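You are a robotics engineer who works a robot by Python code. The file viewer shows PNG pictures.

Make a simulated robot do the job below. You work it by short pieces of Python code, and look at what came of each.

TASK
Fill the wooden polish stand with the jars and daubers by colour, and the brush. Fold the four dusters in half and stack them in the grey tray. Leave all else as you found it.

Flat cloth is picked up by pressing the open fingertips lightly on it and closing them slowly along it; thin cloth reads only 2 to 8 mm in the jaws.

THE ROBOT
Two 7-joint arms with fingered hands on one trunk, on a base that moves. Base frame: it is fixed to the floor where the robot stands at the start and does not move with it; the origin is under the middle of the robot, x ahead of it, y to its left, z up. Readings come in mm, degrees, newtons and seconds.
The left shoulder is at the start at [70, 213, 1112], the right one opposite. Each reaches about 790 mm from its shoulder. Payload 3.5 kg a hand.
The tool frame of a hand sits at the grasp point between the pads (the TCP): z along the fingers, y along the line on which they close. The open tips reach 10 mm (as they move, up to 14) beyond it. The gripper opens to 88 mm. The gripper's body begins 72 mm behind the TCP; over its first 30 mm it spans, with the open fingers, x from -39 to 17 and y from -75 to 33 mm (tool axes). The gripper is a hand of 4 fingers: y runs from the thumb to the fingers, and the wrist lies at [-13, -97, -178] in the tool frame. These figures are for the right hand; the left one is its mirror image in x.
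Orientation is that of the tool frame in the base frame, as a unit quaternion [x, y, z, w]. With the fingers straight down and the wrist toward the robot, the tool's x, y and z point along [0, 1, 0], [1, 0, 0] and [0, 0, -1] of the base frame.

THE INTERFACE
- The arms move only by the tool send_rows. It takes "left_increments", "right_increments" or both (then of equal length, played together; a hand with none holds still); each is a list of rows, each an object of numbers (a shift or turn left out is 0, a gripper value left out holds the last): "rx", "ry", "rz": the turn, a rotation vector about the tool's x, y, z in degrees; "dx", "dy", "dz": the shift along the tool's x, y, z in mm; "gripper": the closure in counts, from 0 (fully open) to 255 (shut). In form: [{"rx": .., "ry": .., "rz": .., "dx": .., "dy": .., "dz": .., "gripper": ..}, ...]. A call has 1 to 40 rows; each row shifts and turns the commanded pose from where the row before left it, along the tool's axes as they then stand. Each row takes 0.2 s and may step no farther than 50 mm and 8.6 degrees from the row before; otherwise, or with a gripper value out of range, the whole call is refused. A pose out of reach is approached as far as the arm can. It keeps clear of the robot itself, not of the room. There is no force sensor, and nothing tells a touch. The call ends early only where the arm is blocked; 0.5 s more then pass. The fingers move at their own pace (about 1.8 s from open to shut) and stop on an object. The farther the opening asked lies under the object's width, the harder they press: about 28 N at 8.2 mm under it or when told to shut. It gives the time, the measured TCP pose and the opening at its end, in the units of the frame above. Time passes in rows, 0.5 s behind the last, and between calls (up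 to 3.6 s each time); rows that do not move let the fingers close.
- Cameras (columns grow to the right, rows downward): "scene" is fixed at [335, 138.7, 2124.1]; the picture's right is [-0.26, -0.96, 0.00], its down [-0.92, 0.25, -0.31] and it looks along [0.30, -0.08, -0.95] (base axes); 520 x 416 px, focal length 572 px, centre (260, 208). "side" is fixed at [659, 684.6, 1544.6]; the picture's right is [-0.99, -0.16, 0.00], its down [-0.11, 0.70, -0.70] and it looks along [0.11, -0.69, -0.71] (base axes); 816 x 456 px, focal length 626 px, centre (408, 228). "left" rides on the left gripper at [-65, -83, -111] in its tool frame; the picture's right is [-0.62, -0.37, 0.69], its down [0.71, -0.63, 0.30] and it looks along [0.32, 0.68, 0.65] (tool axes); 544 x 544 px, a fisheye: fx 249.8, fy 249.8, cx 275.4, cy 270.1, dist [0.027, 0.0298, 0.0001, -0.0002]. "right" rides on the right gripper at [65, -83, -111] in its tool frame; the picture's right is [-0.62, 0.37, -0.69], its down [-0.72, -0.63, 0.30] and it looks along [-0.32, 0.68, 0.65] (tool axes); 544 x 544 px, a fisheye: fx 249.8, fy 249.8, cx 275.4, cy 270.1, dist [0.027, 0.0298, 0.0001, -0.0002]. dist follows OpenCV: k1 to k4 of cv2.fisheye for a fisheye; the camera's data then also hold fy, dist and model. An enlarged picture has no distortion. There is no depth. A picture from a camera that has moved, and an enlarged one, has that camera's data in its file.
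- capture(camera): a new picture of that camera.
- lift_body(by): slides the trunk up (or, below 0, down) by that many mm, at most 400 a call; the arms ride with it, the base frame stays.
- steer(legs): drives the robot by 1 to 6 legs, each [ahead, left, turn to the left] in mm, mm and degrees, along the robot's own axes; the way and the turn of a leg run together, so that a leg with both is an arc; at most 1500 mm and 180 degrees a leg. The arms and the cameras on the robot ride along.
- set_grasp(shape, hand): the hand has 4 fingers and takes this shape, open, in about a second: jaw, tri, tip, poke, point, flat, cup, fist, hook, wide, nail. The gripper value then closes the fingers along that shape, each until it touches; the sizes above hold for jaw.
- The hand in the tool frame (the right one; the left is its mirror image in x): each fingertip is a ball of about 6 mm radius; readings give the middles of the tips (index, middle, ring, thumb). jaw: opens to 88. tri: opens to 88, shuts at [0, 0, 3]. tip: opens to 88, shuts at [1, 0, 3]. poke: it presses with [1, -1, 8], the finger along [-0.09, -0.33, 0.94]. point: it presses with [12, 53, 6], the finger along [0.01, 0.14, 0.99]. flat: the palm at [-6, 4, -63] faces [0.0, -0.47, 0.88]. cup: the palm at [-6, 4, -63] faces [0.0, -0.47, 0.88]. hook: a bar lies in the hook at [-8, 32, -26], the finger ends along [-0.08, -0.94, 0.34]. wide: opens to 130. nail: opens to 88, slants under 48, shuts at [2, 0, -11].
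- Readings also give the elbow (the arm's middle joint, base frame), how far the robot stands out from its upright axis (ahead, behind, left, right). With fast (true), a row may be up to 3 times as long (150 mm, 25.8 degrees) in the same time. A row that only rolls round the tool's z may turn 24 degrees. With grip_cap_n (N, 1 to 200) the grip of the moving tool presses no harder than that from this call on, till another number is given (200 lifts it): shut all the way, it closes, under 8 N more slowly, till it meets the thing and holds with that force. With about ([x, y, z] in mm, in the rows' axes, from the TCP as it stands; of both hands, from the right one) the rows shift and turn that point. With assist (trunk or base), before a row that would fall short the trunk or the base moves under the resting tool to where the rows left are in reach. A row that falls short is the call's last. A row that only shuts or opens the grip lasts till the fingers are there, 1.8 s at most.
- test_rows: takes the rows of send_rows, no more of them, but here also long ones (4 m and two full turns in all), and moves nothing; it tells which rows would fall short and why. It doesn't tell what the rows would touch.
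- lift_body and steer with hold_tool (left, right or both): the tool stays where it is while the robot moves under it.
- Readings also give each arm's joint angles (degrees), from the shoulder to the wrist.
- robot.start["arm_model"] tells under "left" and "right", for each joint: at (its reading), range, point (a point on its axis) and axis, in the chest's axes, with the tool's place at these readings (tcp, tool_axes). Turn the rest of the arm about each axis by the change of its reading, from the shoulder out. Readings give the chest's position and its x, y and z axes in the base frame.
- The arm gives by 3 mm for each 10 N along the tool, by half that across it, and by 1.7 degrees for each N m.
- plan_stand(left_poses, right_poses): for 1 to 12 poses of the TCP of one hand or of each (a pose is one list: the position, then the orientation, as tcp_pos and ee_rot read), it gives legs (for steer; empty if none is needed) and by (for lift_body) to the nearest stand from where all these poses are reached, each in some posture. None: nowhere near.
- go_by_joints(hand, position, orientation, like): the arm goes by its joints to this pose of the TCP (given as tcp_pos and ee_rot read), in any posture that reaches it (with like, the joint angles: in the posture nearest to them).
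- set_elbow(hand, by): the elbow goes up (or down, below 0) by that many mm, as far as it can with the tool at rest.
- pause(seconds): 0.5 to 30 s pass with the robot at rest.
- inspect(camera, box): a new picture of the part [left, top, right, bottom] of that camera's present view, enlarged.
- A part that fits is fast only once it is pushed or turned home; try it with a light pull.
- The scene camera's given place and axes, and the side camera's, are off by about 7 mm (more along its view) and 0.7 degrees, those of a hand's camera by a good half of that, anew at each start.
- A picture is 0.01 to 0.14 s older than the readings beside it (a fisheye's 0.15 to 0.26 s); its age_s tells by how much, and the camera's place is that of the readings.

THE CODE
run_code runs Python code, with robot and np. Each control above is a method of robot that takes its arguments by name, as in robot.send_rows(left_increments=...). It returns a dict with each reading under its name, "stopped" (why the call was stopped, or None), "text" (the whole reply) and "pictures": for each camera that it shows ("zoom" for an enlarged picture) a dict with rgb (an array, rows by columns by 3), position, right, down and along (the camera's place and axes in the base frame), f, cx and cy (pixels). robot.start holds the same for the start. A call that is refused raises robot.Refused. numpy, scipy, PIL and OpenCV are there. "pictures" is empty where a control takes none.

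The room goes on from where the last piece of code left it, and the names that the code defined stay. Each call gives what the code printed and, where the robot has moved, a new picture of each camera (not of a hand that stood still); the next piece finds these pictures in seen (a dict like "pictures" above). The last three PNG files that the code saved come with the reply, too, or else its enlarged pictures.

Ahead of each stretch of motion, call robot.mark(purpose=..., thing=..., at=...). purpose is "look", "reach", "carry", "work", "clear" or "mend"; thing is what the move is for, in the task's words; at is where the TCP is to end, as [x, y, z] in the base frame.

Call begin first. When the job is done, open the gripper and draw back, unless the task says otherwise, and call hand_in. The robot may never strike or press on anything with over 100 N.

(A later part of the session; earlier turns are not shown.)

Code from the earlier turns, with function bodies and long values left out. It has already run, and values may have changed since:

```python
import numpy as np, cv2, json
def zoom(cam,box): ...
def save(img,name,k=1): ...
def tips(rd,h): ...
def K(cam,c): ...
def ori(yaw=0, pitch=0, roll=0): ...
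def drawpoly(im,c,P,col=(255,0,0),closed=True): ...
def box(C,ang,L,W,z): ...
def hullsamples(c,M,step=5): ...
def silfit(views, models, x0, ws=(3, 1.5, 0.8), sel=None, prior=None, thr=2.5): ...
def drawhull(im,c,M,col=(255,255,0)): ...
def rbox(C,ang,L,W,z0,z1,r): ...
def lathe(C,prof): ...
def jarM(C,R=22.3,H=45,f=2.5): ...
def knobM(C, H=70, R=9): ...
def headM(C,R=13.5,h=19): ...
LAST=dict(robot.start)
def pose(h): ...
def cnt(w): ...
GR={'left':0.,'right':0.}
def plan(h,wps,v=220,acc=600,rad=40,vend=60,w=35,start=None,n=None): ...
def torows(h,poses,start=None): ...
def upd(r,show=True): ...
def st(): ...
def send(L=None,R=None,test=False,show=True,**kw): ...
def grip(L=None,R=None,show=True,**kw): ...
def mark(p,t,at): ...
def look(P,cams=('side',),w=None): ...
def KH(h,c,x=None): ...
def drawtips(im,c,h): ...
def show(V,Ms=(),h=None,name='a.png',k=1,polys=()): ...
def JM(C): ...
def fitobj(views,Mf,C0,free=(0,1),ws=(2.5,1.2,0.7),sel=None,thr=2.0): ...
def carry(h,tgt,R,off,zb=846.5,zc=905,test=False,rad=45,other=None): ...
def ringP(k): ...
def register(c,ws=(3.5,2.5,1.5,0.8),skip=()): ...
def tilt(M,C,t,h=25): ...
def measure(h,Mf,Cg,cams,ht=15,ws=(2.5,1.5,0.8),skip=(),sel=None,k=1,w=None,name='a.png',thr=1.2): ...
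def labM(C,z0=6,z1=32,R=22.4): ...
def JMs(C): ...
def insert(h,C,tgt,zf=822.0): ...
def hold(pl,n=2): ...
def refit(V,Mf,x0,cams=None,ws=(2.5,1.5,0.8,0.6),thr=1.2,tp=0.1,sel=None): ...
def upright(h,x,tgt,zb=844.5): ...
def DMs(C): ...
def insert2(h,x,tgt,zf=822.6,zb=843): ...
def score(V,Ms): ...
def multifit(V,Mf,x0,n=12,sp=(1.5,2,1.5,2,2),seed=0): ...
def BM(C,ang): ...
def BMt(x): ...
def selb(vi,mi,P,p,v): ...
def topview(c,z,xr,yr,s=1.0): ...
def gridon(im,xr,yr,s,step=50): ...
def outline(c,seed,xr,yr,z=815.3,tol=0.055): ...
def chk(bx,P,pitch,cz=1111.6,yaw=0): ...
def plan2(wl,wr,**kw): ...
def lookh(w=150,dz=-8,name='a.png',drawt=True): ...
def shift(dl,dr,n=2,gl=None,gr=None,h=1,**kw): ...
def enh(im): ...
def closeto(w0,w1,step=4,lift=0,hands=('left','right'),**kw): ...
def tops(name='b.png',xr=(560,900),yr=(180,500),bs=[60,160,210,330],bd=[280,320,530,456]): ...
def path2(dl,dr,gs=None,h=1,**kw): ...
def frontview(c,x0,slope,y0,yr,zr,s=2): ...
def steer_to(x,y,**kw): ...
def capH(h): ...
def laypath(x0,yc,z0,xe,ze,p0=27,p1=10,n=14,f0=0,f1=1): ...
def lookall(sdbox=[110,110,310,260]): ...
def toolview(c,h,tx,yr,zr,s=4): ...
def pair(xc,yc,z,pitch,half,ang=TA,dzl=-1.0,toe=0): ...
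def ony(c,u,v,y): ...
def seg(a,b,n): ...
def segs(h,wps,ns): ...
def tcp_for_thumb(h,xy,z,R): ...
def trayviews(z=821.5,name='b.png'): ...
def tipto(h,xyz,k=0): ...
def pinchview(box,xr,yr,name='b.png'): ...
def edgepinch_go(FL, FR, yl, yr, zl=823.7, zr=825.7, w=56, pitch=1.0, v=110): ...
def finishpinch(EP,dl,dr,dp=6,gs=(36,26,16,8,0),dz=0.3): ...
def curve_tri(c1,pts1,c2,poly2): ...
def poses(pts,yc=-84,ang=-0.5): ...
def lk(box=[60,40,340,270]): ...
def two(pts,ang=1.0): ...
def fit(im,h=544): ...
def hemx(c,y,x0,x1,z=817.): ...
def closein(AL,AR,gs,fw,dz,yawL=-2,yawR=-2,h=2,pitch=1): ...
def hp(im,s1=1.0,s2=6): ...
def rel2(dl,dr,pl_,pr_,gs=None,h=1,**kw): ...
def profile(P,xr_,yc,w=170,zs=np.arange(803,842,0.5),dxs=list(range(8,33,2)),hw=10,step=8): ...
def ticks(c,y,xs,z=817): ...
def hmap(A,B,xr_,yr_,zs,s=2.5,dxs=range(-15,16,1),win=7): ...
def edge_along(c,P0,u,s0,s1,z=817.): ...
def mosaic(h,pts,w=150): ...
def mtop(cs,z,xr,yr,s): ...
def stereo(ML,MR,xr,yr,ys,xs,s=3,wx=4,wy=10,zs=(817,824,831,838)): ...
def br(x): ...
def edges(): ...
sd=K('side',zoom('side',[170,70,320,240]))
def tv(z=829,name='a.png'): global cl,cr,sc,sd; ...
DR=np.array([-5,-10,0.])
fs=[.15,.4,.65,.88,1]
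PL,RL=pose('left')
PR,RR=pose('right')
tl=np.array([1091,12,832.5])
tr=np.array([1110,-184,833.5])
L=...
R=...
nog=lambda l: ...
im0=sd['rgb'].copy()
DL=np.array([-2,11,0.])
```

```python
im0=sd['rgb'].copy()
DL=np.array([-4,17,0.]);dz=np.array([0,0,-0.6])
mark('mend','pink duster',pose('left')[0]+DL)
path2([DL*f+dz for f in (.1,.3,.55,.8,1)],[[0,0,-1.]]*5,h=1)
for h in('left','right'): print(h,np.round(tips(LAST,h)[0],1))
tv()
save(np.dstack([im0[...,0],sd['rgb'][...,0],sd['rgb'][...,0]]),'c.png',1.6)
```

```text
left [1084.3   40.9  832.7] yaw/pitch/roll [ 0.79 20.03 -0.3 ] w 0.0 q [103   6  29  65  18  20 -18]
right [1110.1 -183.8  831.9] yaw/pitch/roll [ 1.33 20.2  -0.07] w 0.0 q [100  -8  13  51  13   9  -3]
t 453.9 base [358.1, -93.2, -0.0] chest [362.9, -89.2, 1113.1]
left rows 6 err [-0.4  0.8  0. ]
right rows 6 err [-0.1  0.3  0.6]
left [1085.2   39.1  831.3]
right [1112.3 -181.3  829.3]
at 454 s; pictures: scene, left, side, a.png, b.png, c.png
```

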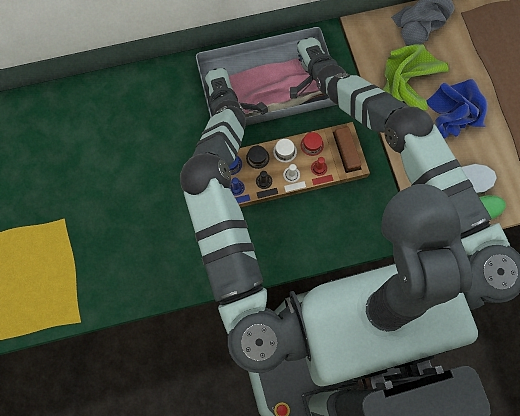

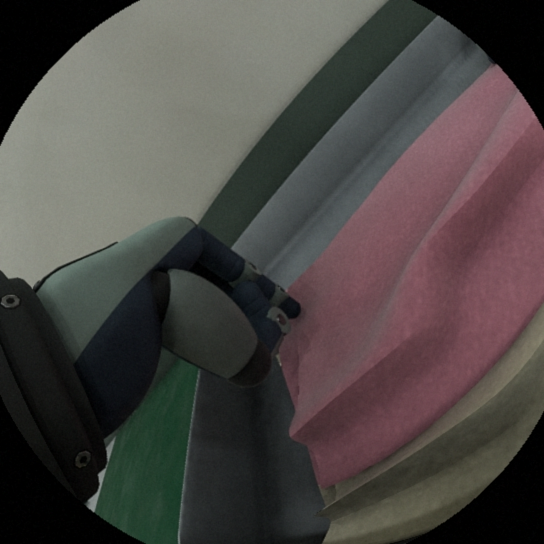

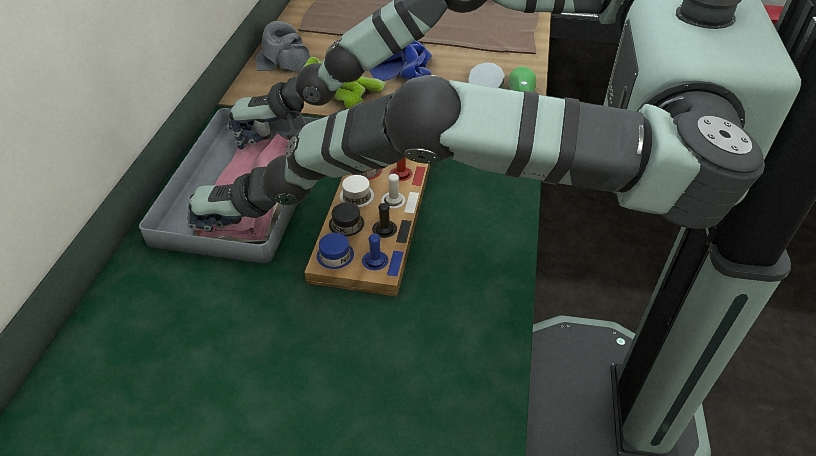

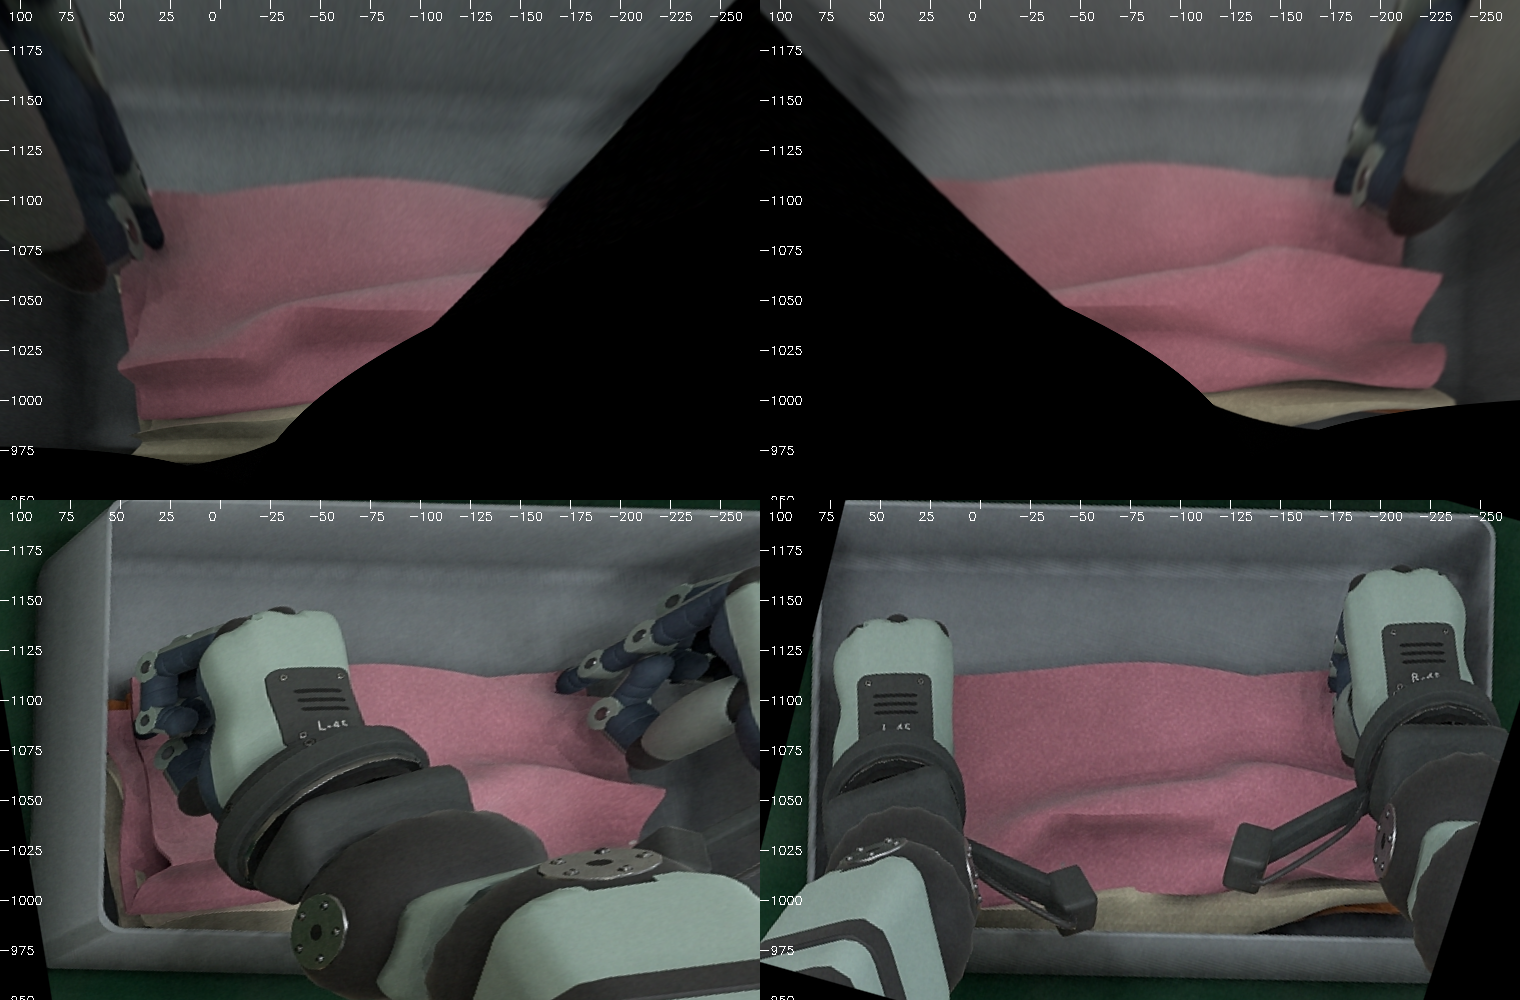

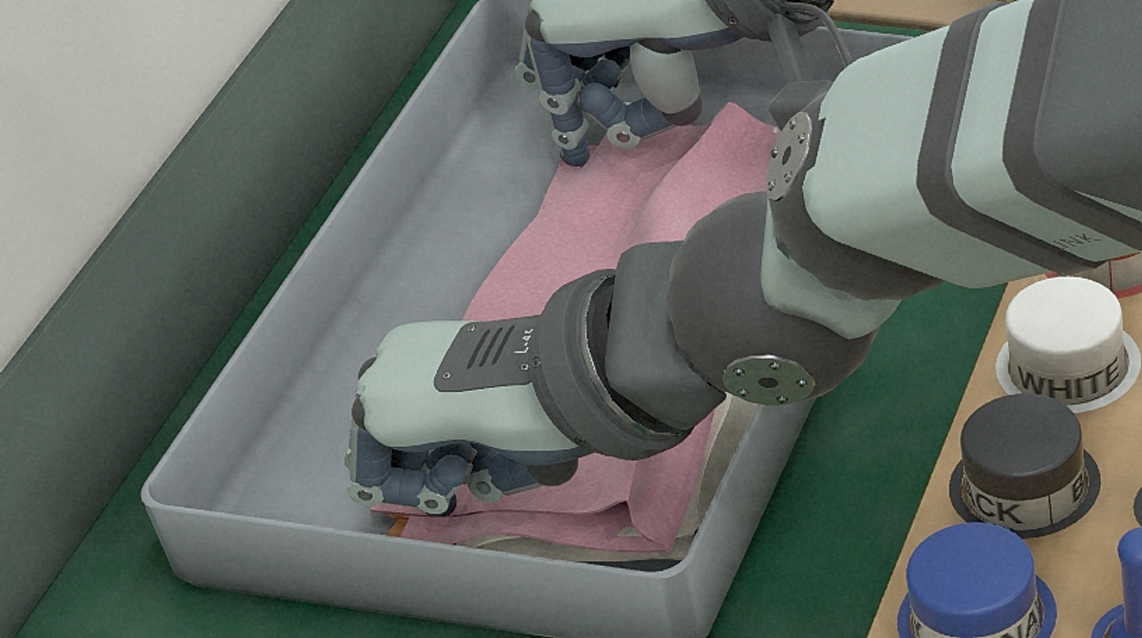

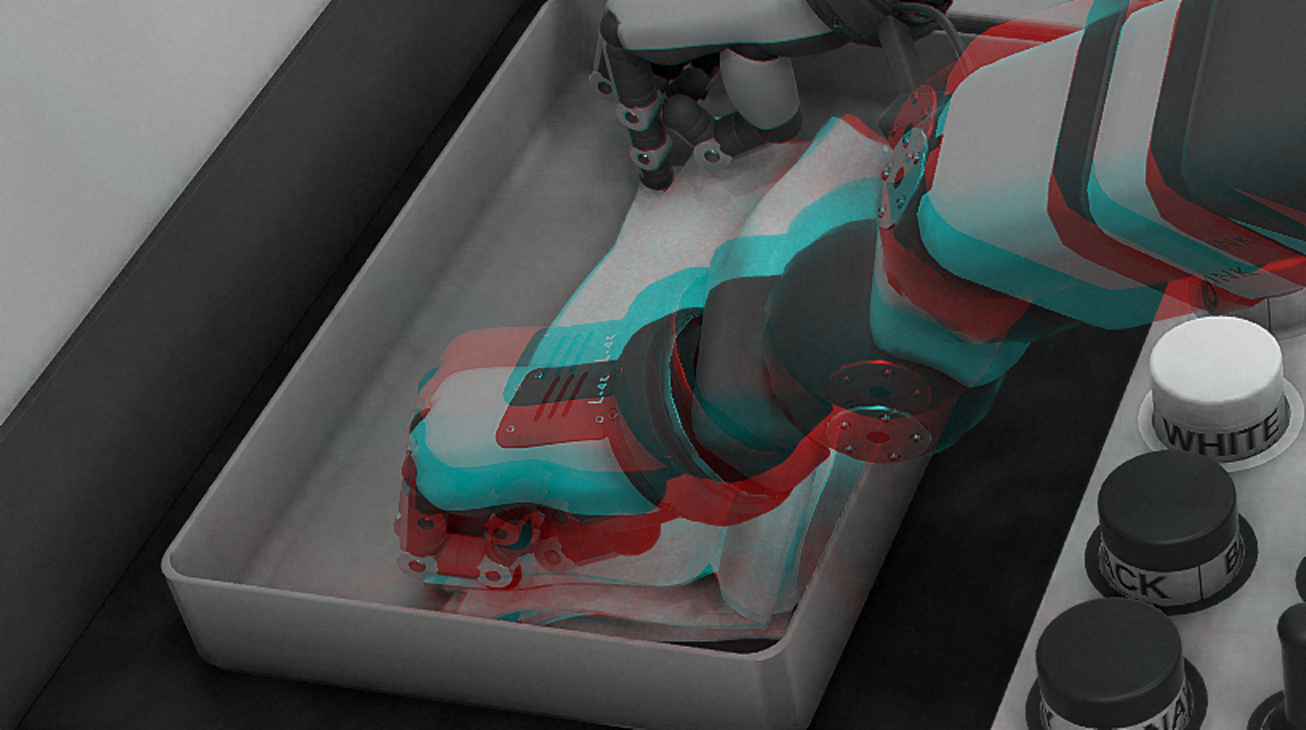

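```python
PL,RL=pose('left');PR,RR=pose('right')
mark('clear','pink duster',[1050,15,900])
L=[(PL+[0,0,20],None,None),(np.array([1050,15,900.]),ori(1,18),None)];R=[(PR+[0,0,20],None,None),(np.array([1062,-181,900.]),ori(1,18),None)]
l,r=plan2(L,R,v=150,acc=400,rad=15)
send(nog(hold(l,1)),nog(hold(r,1)))
tv()
```

```text
left [1050.5   13.8  899.9] yaw/pitch/roll [ 1.13 18.07  0.15] w 0.0 q [116   6  34  79  29  20 -12]
right [1061.6 -180.9  899.2] yaw/pitch/roll [ 0.93 17.9  -0.15] w 0.0 q [119  -6  16  75  17  12   1]
t 456.1 base [358.1, -93.3, -0.0] chest [363.0, -89.4, 1113.1]
left rows 7 err [ 0.5 -1.2 -0.1]
right rows 7 err [-0.4  0.1 -0.8]
at 456 s; pictures: scene, right, left, side, a.png, b.png
```

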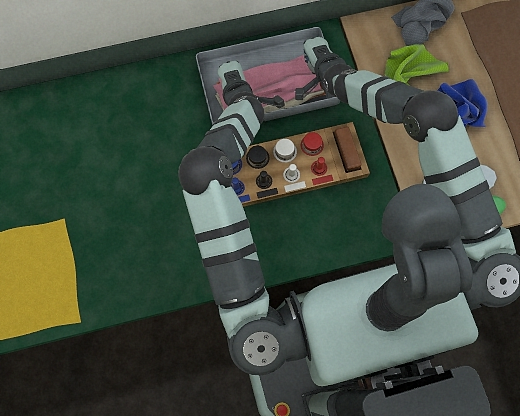

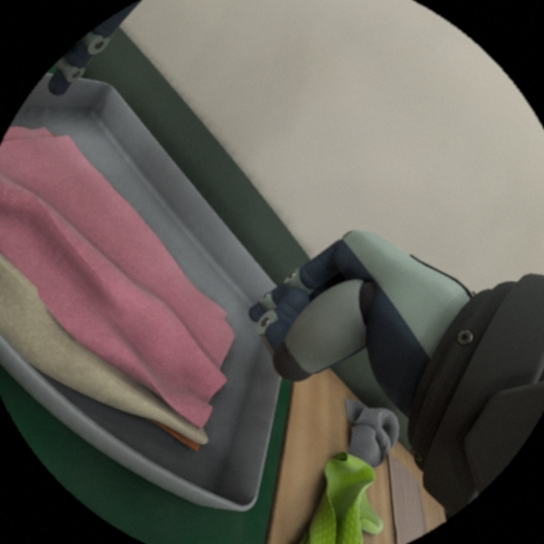

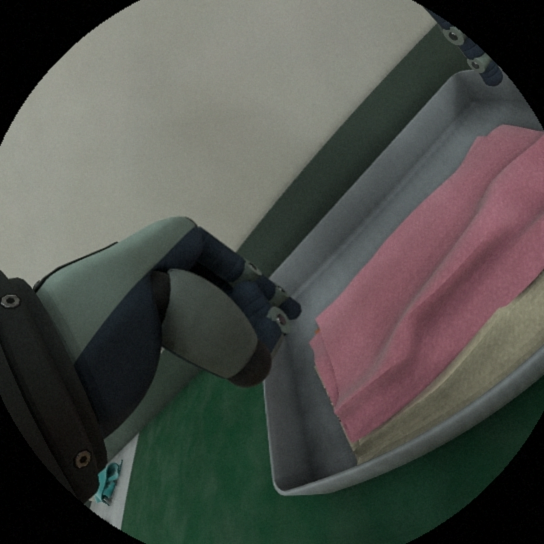

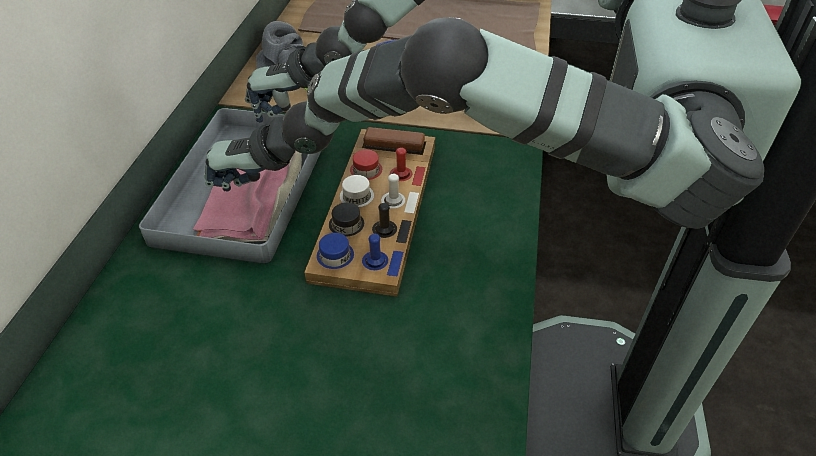

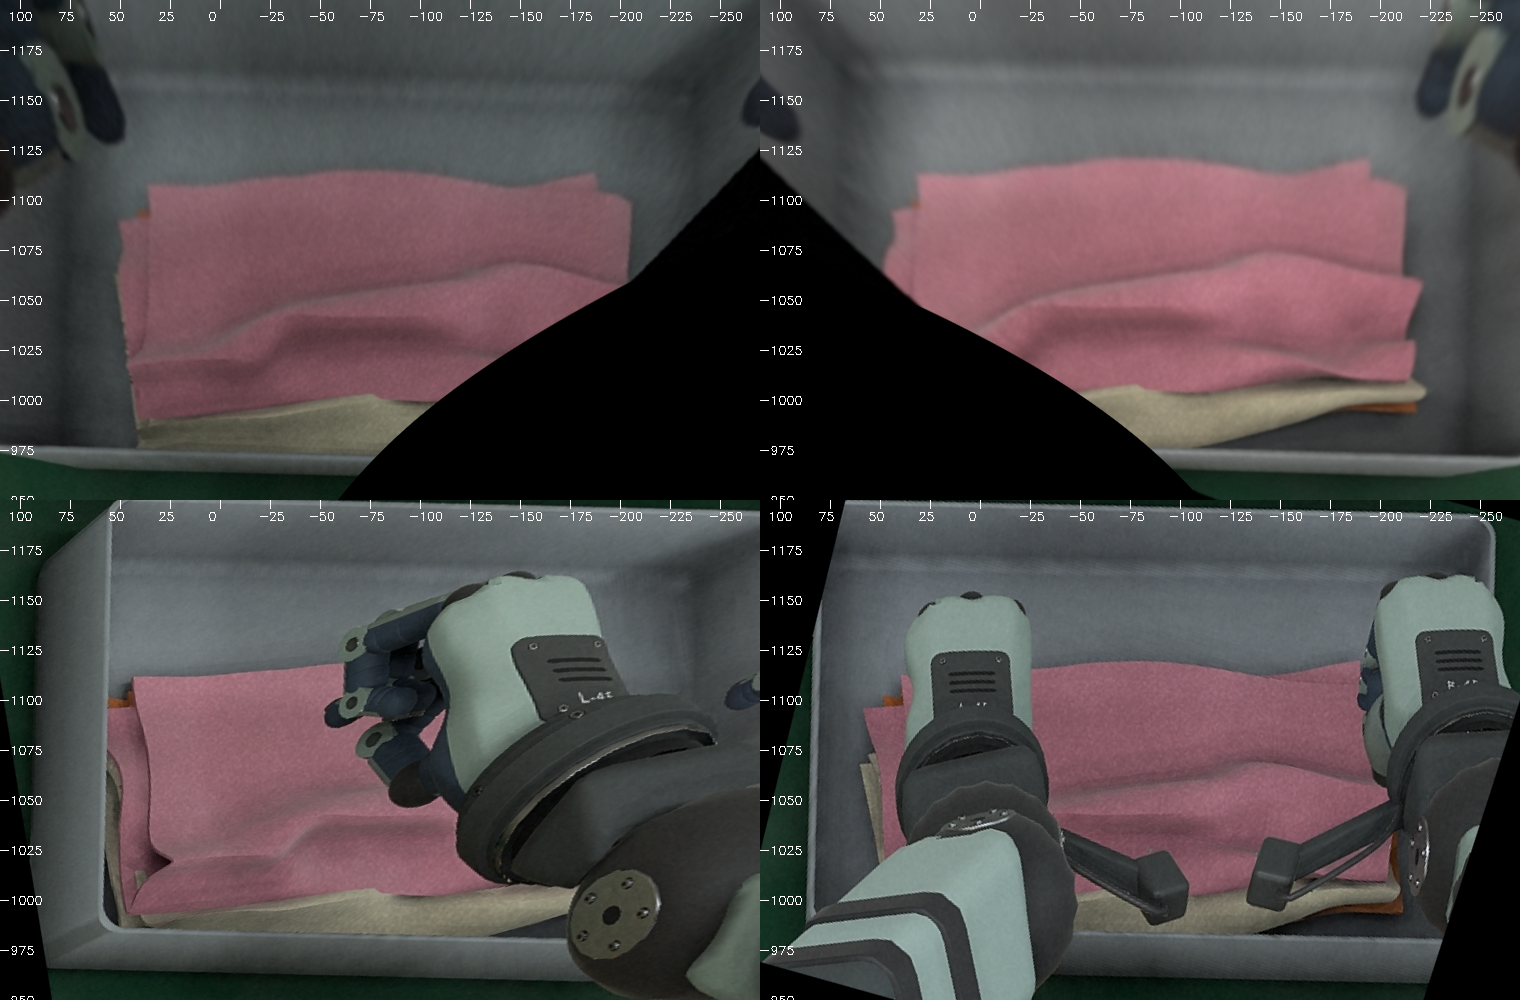

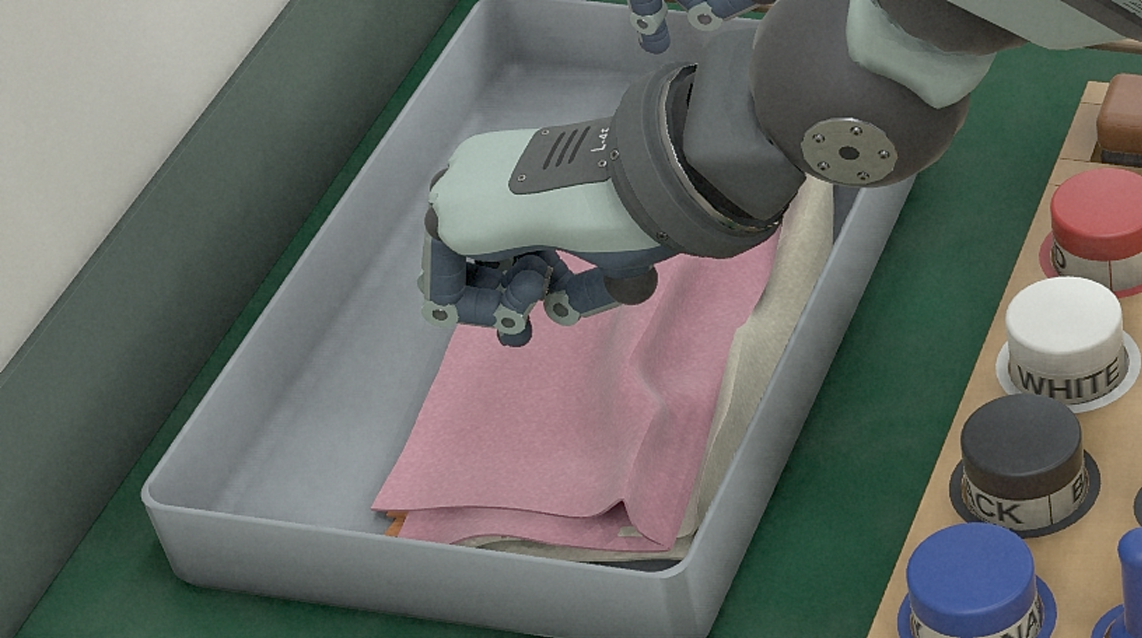

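```python
s=K('scene',zoom('scene',[0,205,170,345]))
for y in (500,530,560,590,620,640): print(y,hemx(s,y,580,625),hemx(s,y,830,875))
for x in (615,670,727,780,835): print(x,485+edge_along(s,(x,485),(0,1),-20,20)[0])
mark('reach','yellow duster',[728,712,930])
upd(robot.set_grasp(shape='jaw',hand='left'),False);upd(robot.set_grasp(shape='jaw',hand='right'),False)
GR['left']=GR['right']=0.
HALF=97
L=[(np.array([1000,-90+HALF,945.]),ori(-1.2,3),50)];R=[(np.array([998,-90-HALF,945.]),ori(-1.2,3),50)]
l,r=plan2(L,R,v=150,acc=400)
send(l,r,grip_cap_n=20)
steer_to(88,612)
cl,cr=capH('left'),capH('right');sc=K('scene',zoom('scene',[0,205,170,345]))
xy_=(570,890);yy_=(455,775)
save(np.hstack([gridon(topview(c,817,xy_,yy_,1.7),xy_,yy_,1.7,25) for c in (sc,cl,cr)]),'a.png')
```

```text
500 598.5 850.0
530 602.5 850.0
560 605.0 853.0
590 604.5 857.5
620 604.5 859.0
640 605.5 851.0
615 490.5
670 488.0
727 481.5
780 483.0
835 486.0
left [999.6   7.2 944.9] yaw/pitch/roll [-0.97  2.92  0.02] w 51.5 q [126   8  39  82  38  -2 -14]
right [ 998.2 -187.   945.4] yaw/pitch/roll [-1.22  3.08  0.2 ] w 48.1 q [132  -3  20  85  21  -7   2]
t 459.7 base [358.1, -93.2, -0.0] chest [362.8, -89.5, 1112.3]
left rows 6 err [-0.4  0.2 -0.1]
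right rows 6 err [0.2 0.  0.4]
left [735.1 720.3 945.5] yaw/pitch/roll [-1.22  3.   -0.05] w 51.2 q [126   8  39  82  38  -2 -14]
right [732.9 526.3 945.5] yaw/pitch/roll [-1.38  3.16  0.12] w 49.9 q [132  -3  20  85  21  -7   2]
t 463.7 base [91.8, 624.1, -0.3] chest [97.2, 626.8, 1112.6]
at 464 s; pictures: scene, right, left, side, a.png
```

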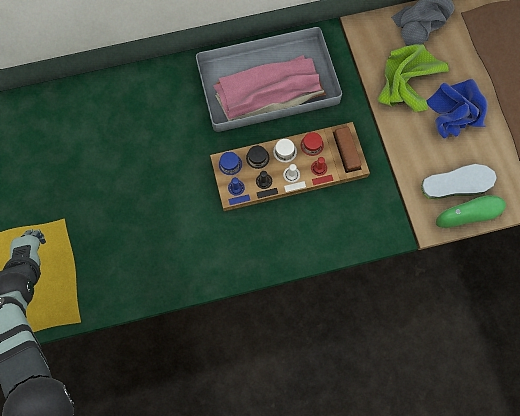

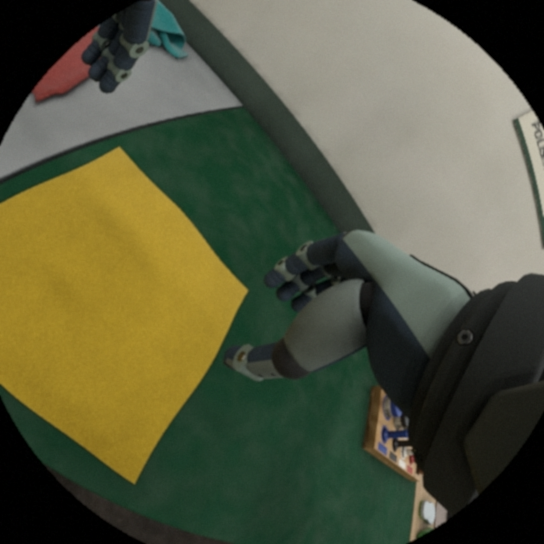

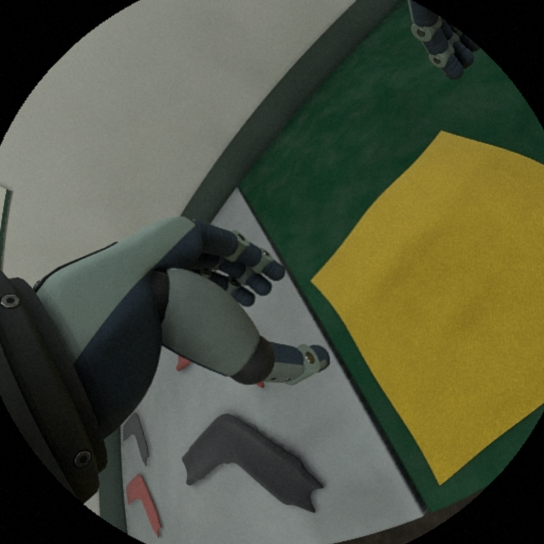

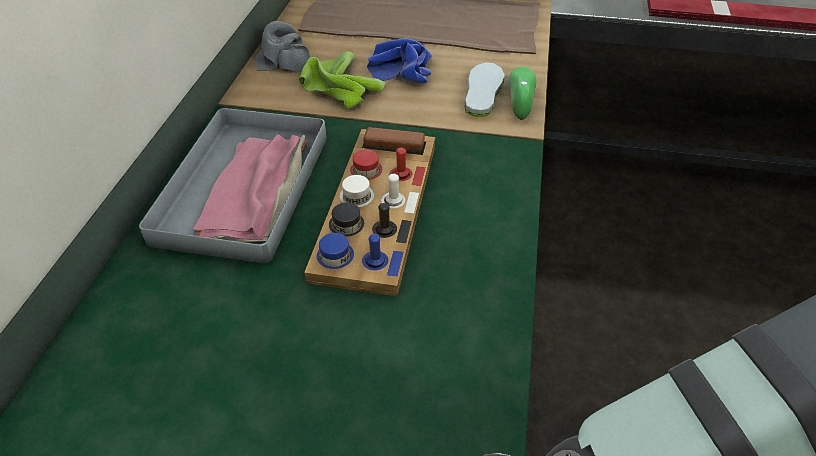

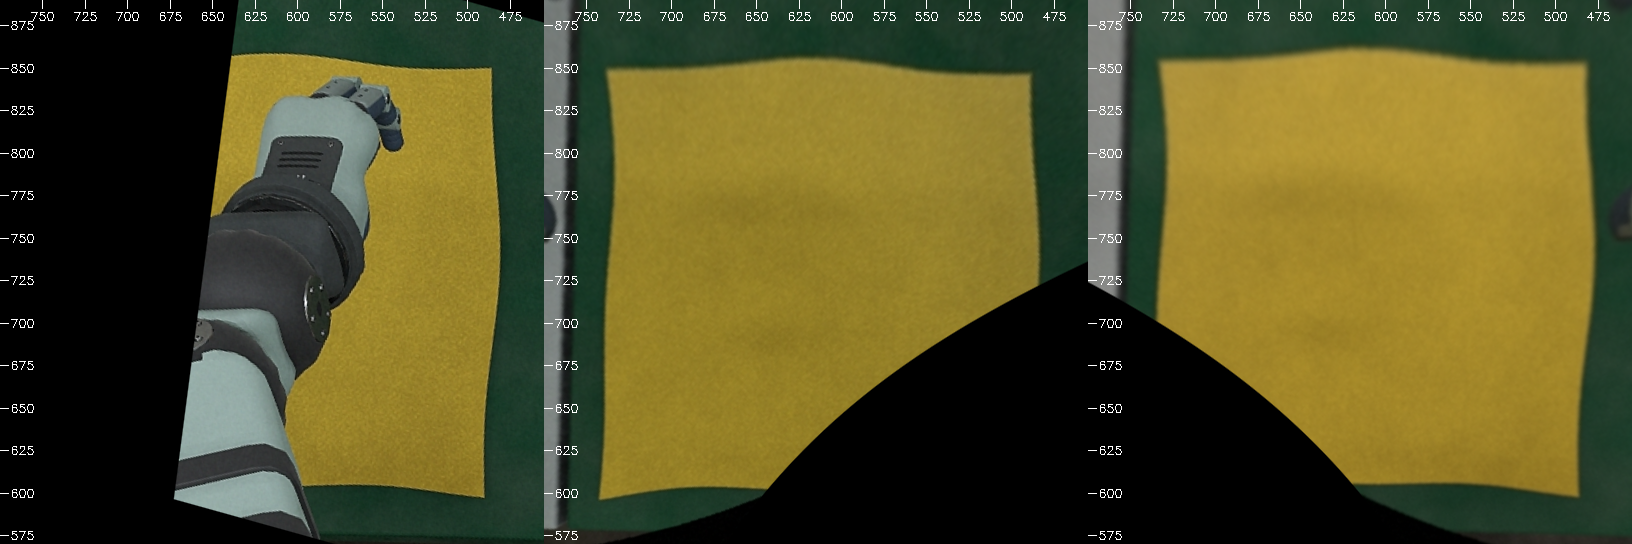

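```python
YW=-0.8;u=np.array([np.cos(np.radians(YW)),np.sin(np.radians(YW)),0])
tl=np.array([727,705,825.]);tr=np.array([728,511,827.2])
mark('reach','yellow duster',tl)
L=[(tl+[0,0,40],ori(YW,2.2),None),(tl+[0,0,8],None,None)];R=[(tr+[0,0,40],ori(YW,1.8),None),(tr+[0,0,8],None,None)]
l,r=plan2(L,R,v=160,acc=500,rad=20)
l+=[(tl+[0,0,3],l[-1][1],None),(tl,l[-1][1],None)];r+=[(tr+[0,0,3],r[-1][1],None),(tr,r[-1][1],None)]
send(nog(hold(l,2)),nog(hold(r,2)))
for h in('left','right'): print(h,np.round(tips(LAST,h),1))
sc,cl,cr=pinchview([0,205,170,345],xy_,yy_)
V=lookh(170,-8,'a.png')
def edges():
    for y in (500,520): print('scene y',y,'hem',hemx(sc,y,585,660),'far',hemx(sc,y,800,875))
    for y in (490,510,530): print('y',y,'L far',hemx(cl,y,800,875),'R far',hemx(cr,y,800,875),'R hem',hemx(cr,y,592,660))
    for y in (685,705,725): print('y',y,'L far',hemx(cl,y,800,875),'R far',hemx(cr,y,800,875),'L hem',hemx(cl,y,592,660))
edges()
```

```text
left [727.5 703.6 827.5] yaw/pitch/roll [-0.65  2.03  0.09] w 51.0 q [111   4  35  79  32   8 -10]
right [728.4 509.6 829.6] yaw/pitch/roll [-0.81  1.95 -0.15] w 49.4 q [117  -3  16  82  17   4   2]
t 465.9 base [92.0, 623.7, -0.3] chest [97.0, 624.8, 1112.9]
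left rows 10 err [ 0.5 -1.4  2.5]
right rows 10 err [ 0.4 -1.4  2.4]
left [[758.5 698.5 824.6]
 [758.6 712.3 825.7]
 [759.9 726.5 828.8]
 [695.3 704.  823. ]]
right [[759.6 513.7 827.6]
 [759.7 499.8 827.7]
 [759.7 487.3 830.9]
 [697.6 510.2 825.5]]
scene y 500 hem 598.5 far 850.0
scene y 520 hem 601.5 far 849.5
y 490 L far 846.5 R far 854.5 R hem 599.0
y 510 L far 847.0 R far 854.0 R hem 602.0
y 530 L far 847.5 R far 854.0 R hem 605.0
y 685 L far 851.0 R far 855.0 L hem 605.0
y 705 L far 850.5 R far 854.0 L hem 603.0
y 725 L far 816.0 R far 853.5 L hem 602.5
at 466 s; pictures: scene, right, left, side, b.png, a.png
```

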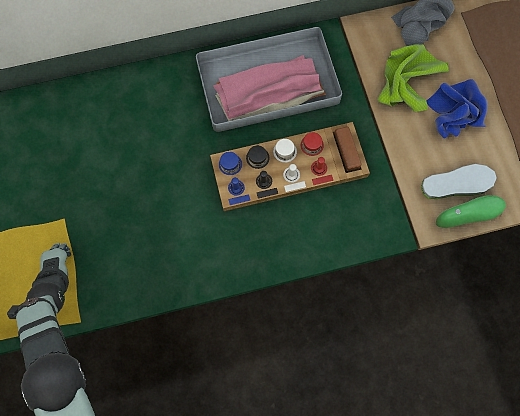

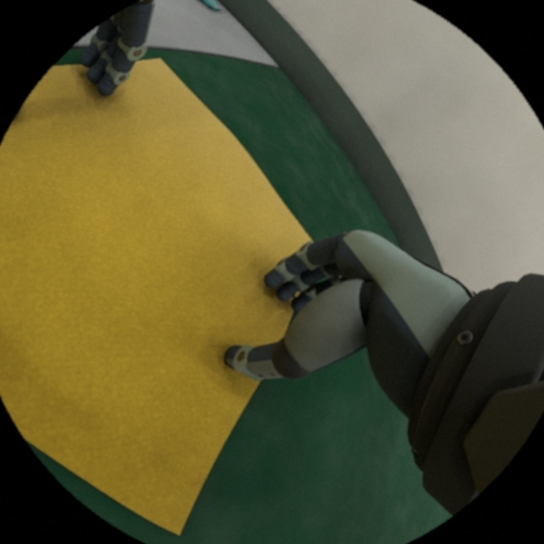

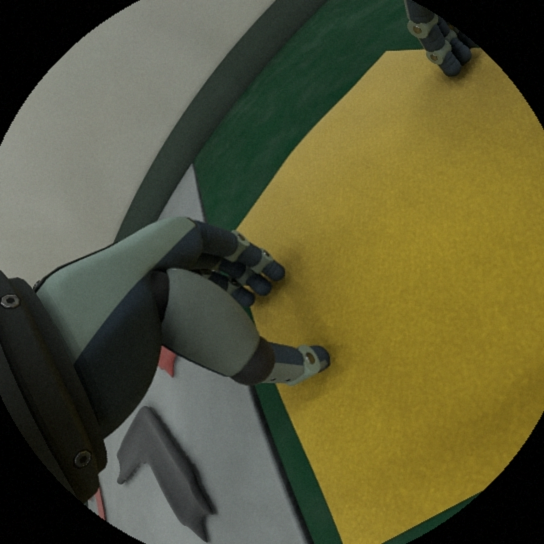

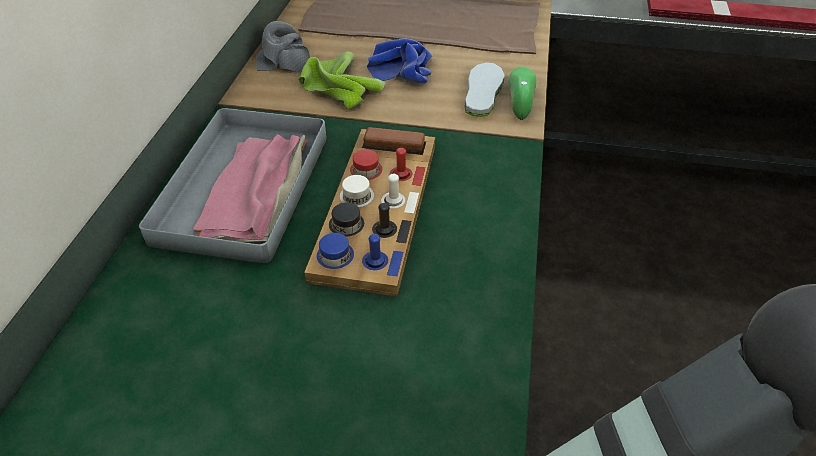

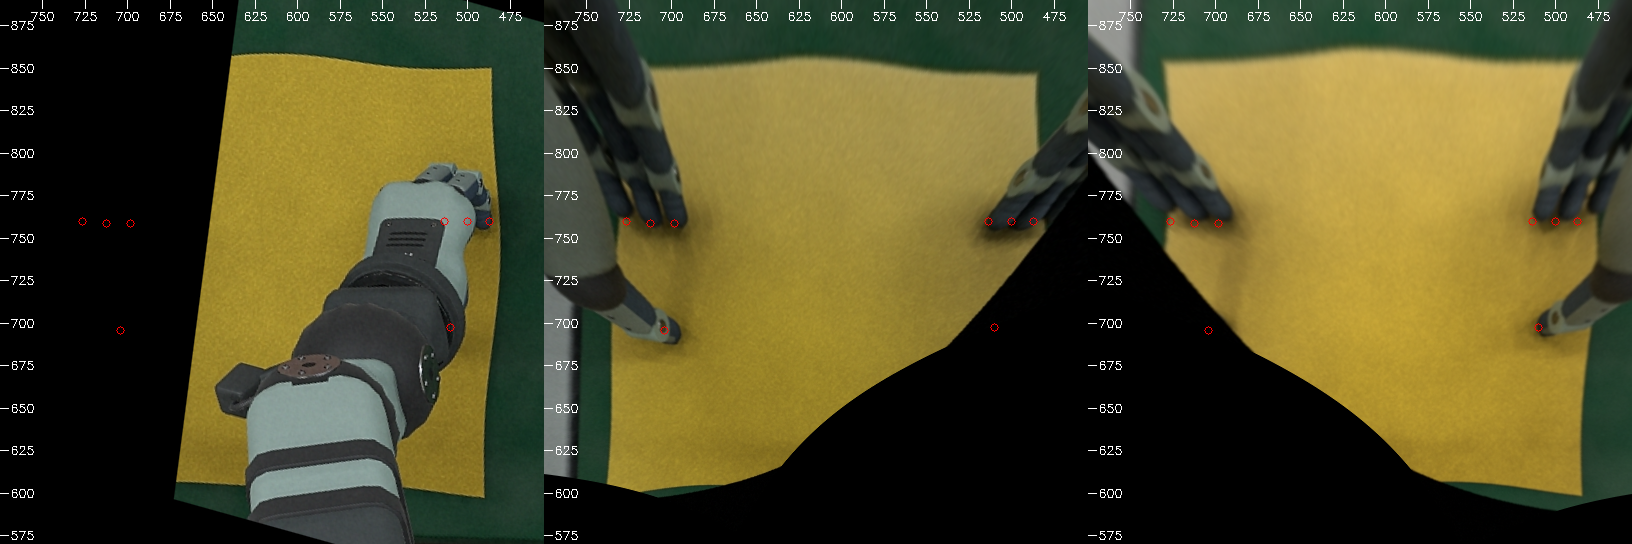

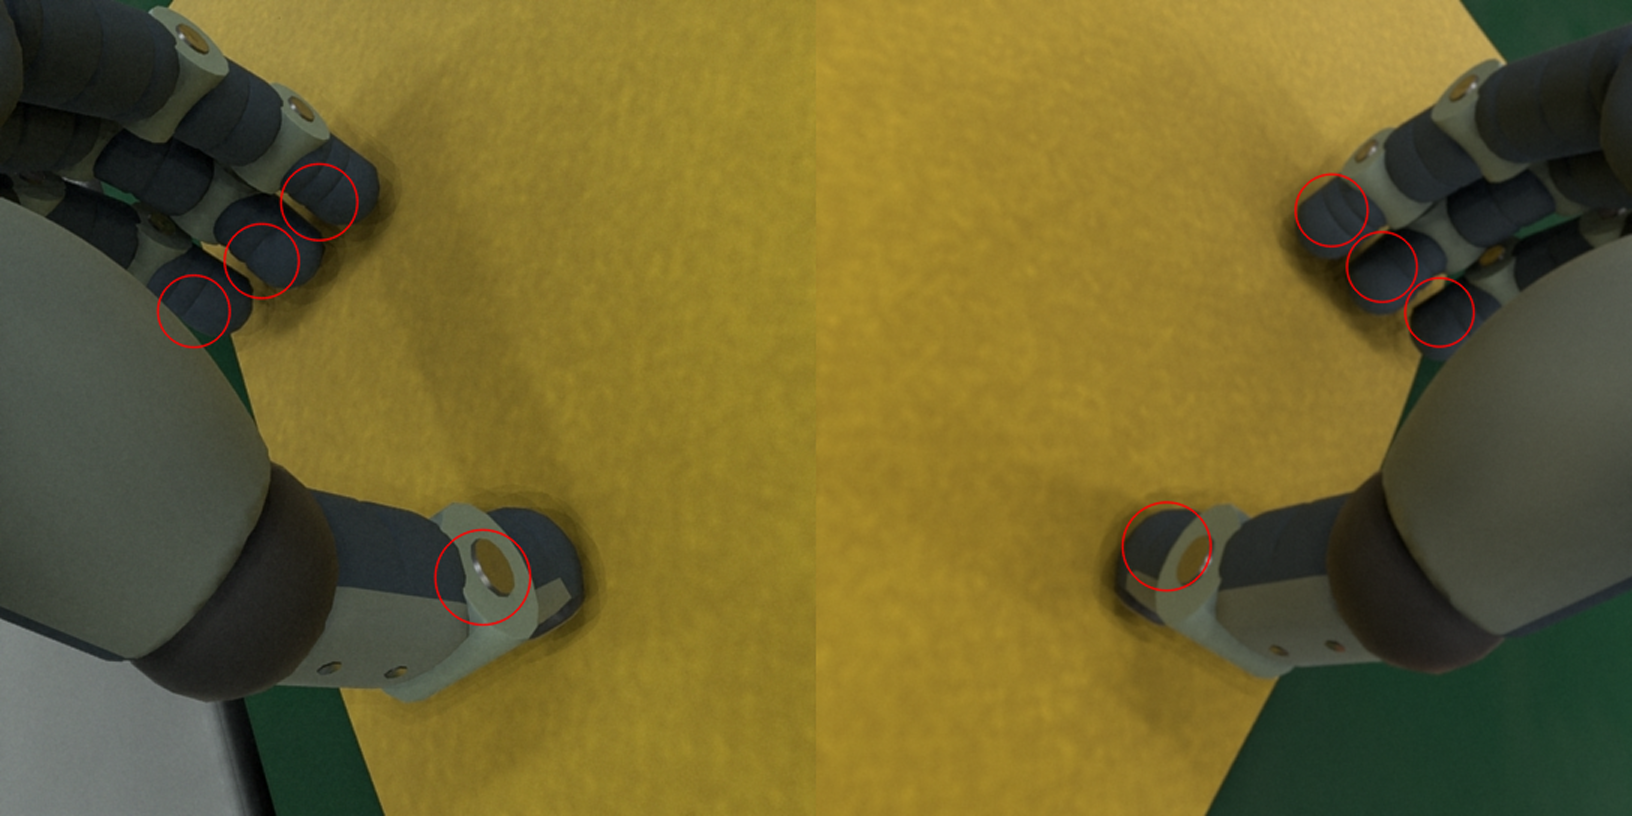

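```python
mark('work','yellow duster',pose('left')[0])
ws=[50,46,43,40,37,34]
z=[[0,0,-0.2]]*6
rel2(z,z,[-1.2]*6,[-1.4]*6,ws,h=2)
for h in('left','right'): print(h,np.round(tips(LAST,h),1))
sc,cl,cr=pinchview([0,205,170,345],xy_,yy_)
V=lookh(170,-8,'a.png');edges()
```

```text
left [728.  703.4 826.7] yaw/pitch/roll [-0.65  0.97  0.17] w 35.1 q [111   3  35  78  33   7 -11]
right [728.7 509.8 828.1] yaw/pitch/roll [-0.81  0.4   0.25] w 21.3 q [117  -3  16  81  17   2   1]
t 470.0 base [92.0, 623.7, -0.3] chest [98.2, 624.9, 1112.5]
left rows 8 err [ 0.5 -0.2 -0.6]
right rows 8 err [ 0.3  0.2 -1.3]
left [[750.5 698.2 823.7]
 [751.1 713.  823.6]
 [751.9 725.9 827.2]
 [702.3 703.6 824.9]]
right [[743.4 514.3 825.1]
 [746.1 500.8 825.2]
 [740.2 486.8 826.8]
 [715.9 510.6 826.2]]
scene y 500 hem 626.0 far 839.5
scene y 520 hem 627.0 far 840.5
y 490 L far 836.0 R far 843.5 R hem 627.0
y 510 L far 837.5 R far 844.5 R hem 628.5
y 530 L far 839.5 R far 847.0 R hem 629.0
y 685 L far 852.0 R far 856.0 L hem 616.0
y 705 L far 852.5 R far 857.0 L hem 612.5
y 725 L far 806.5 R far 858.5 L hem 607.5
at 470 s; pictures: scene, right, left, side, b.png, a.png
```

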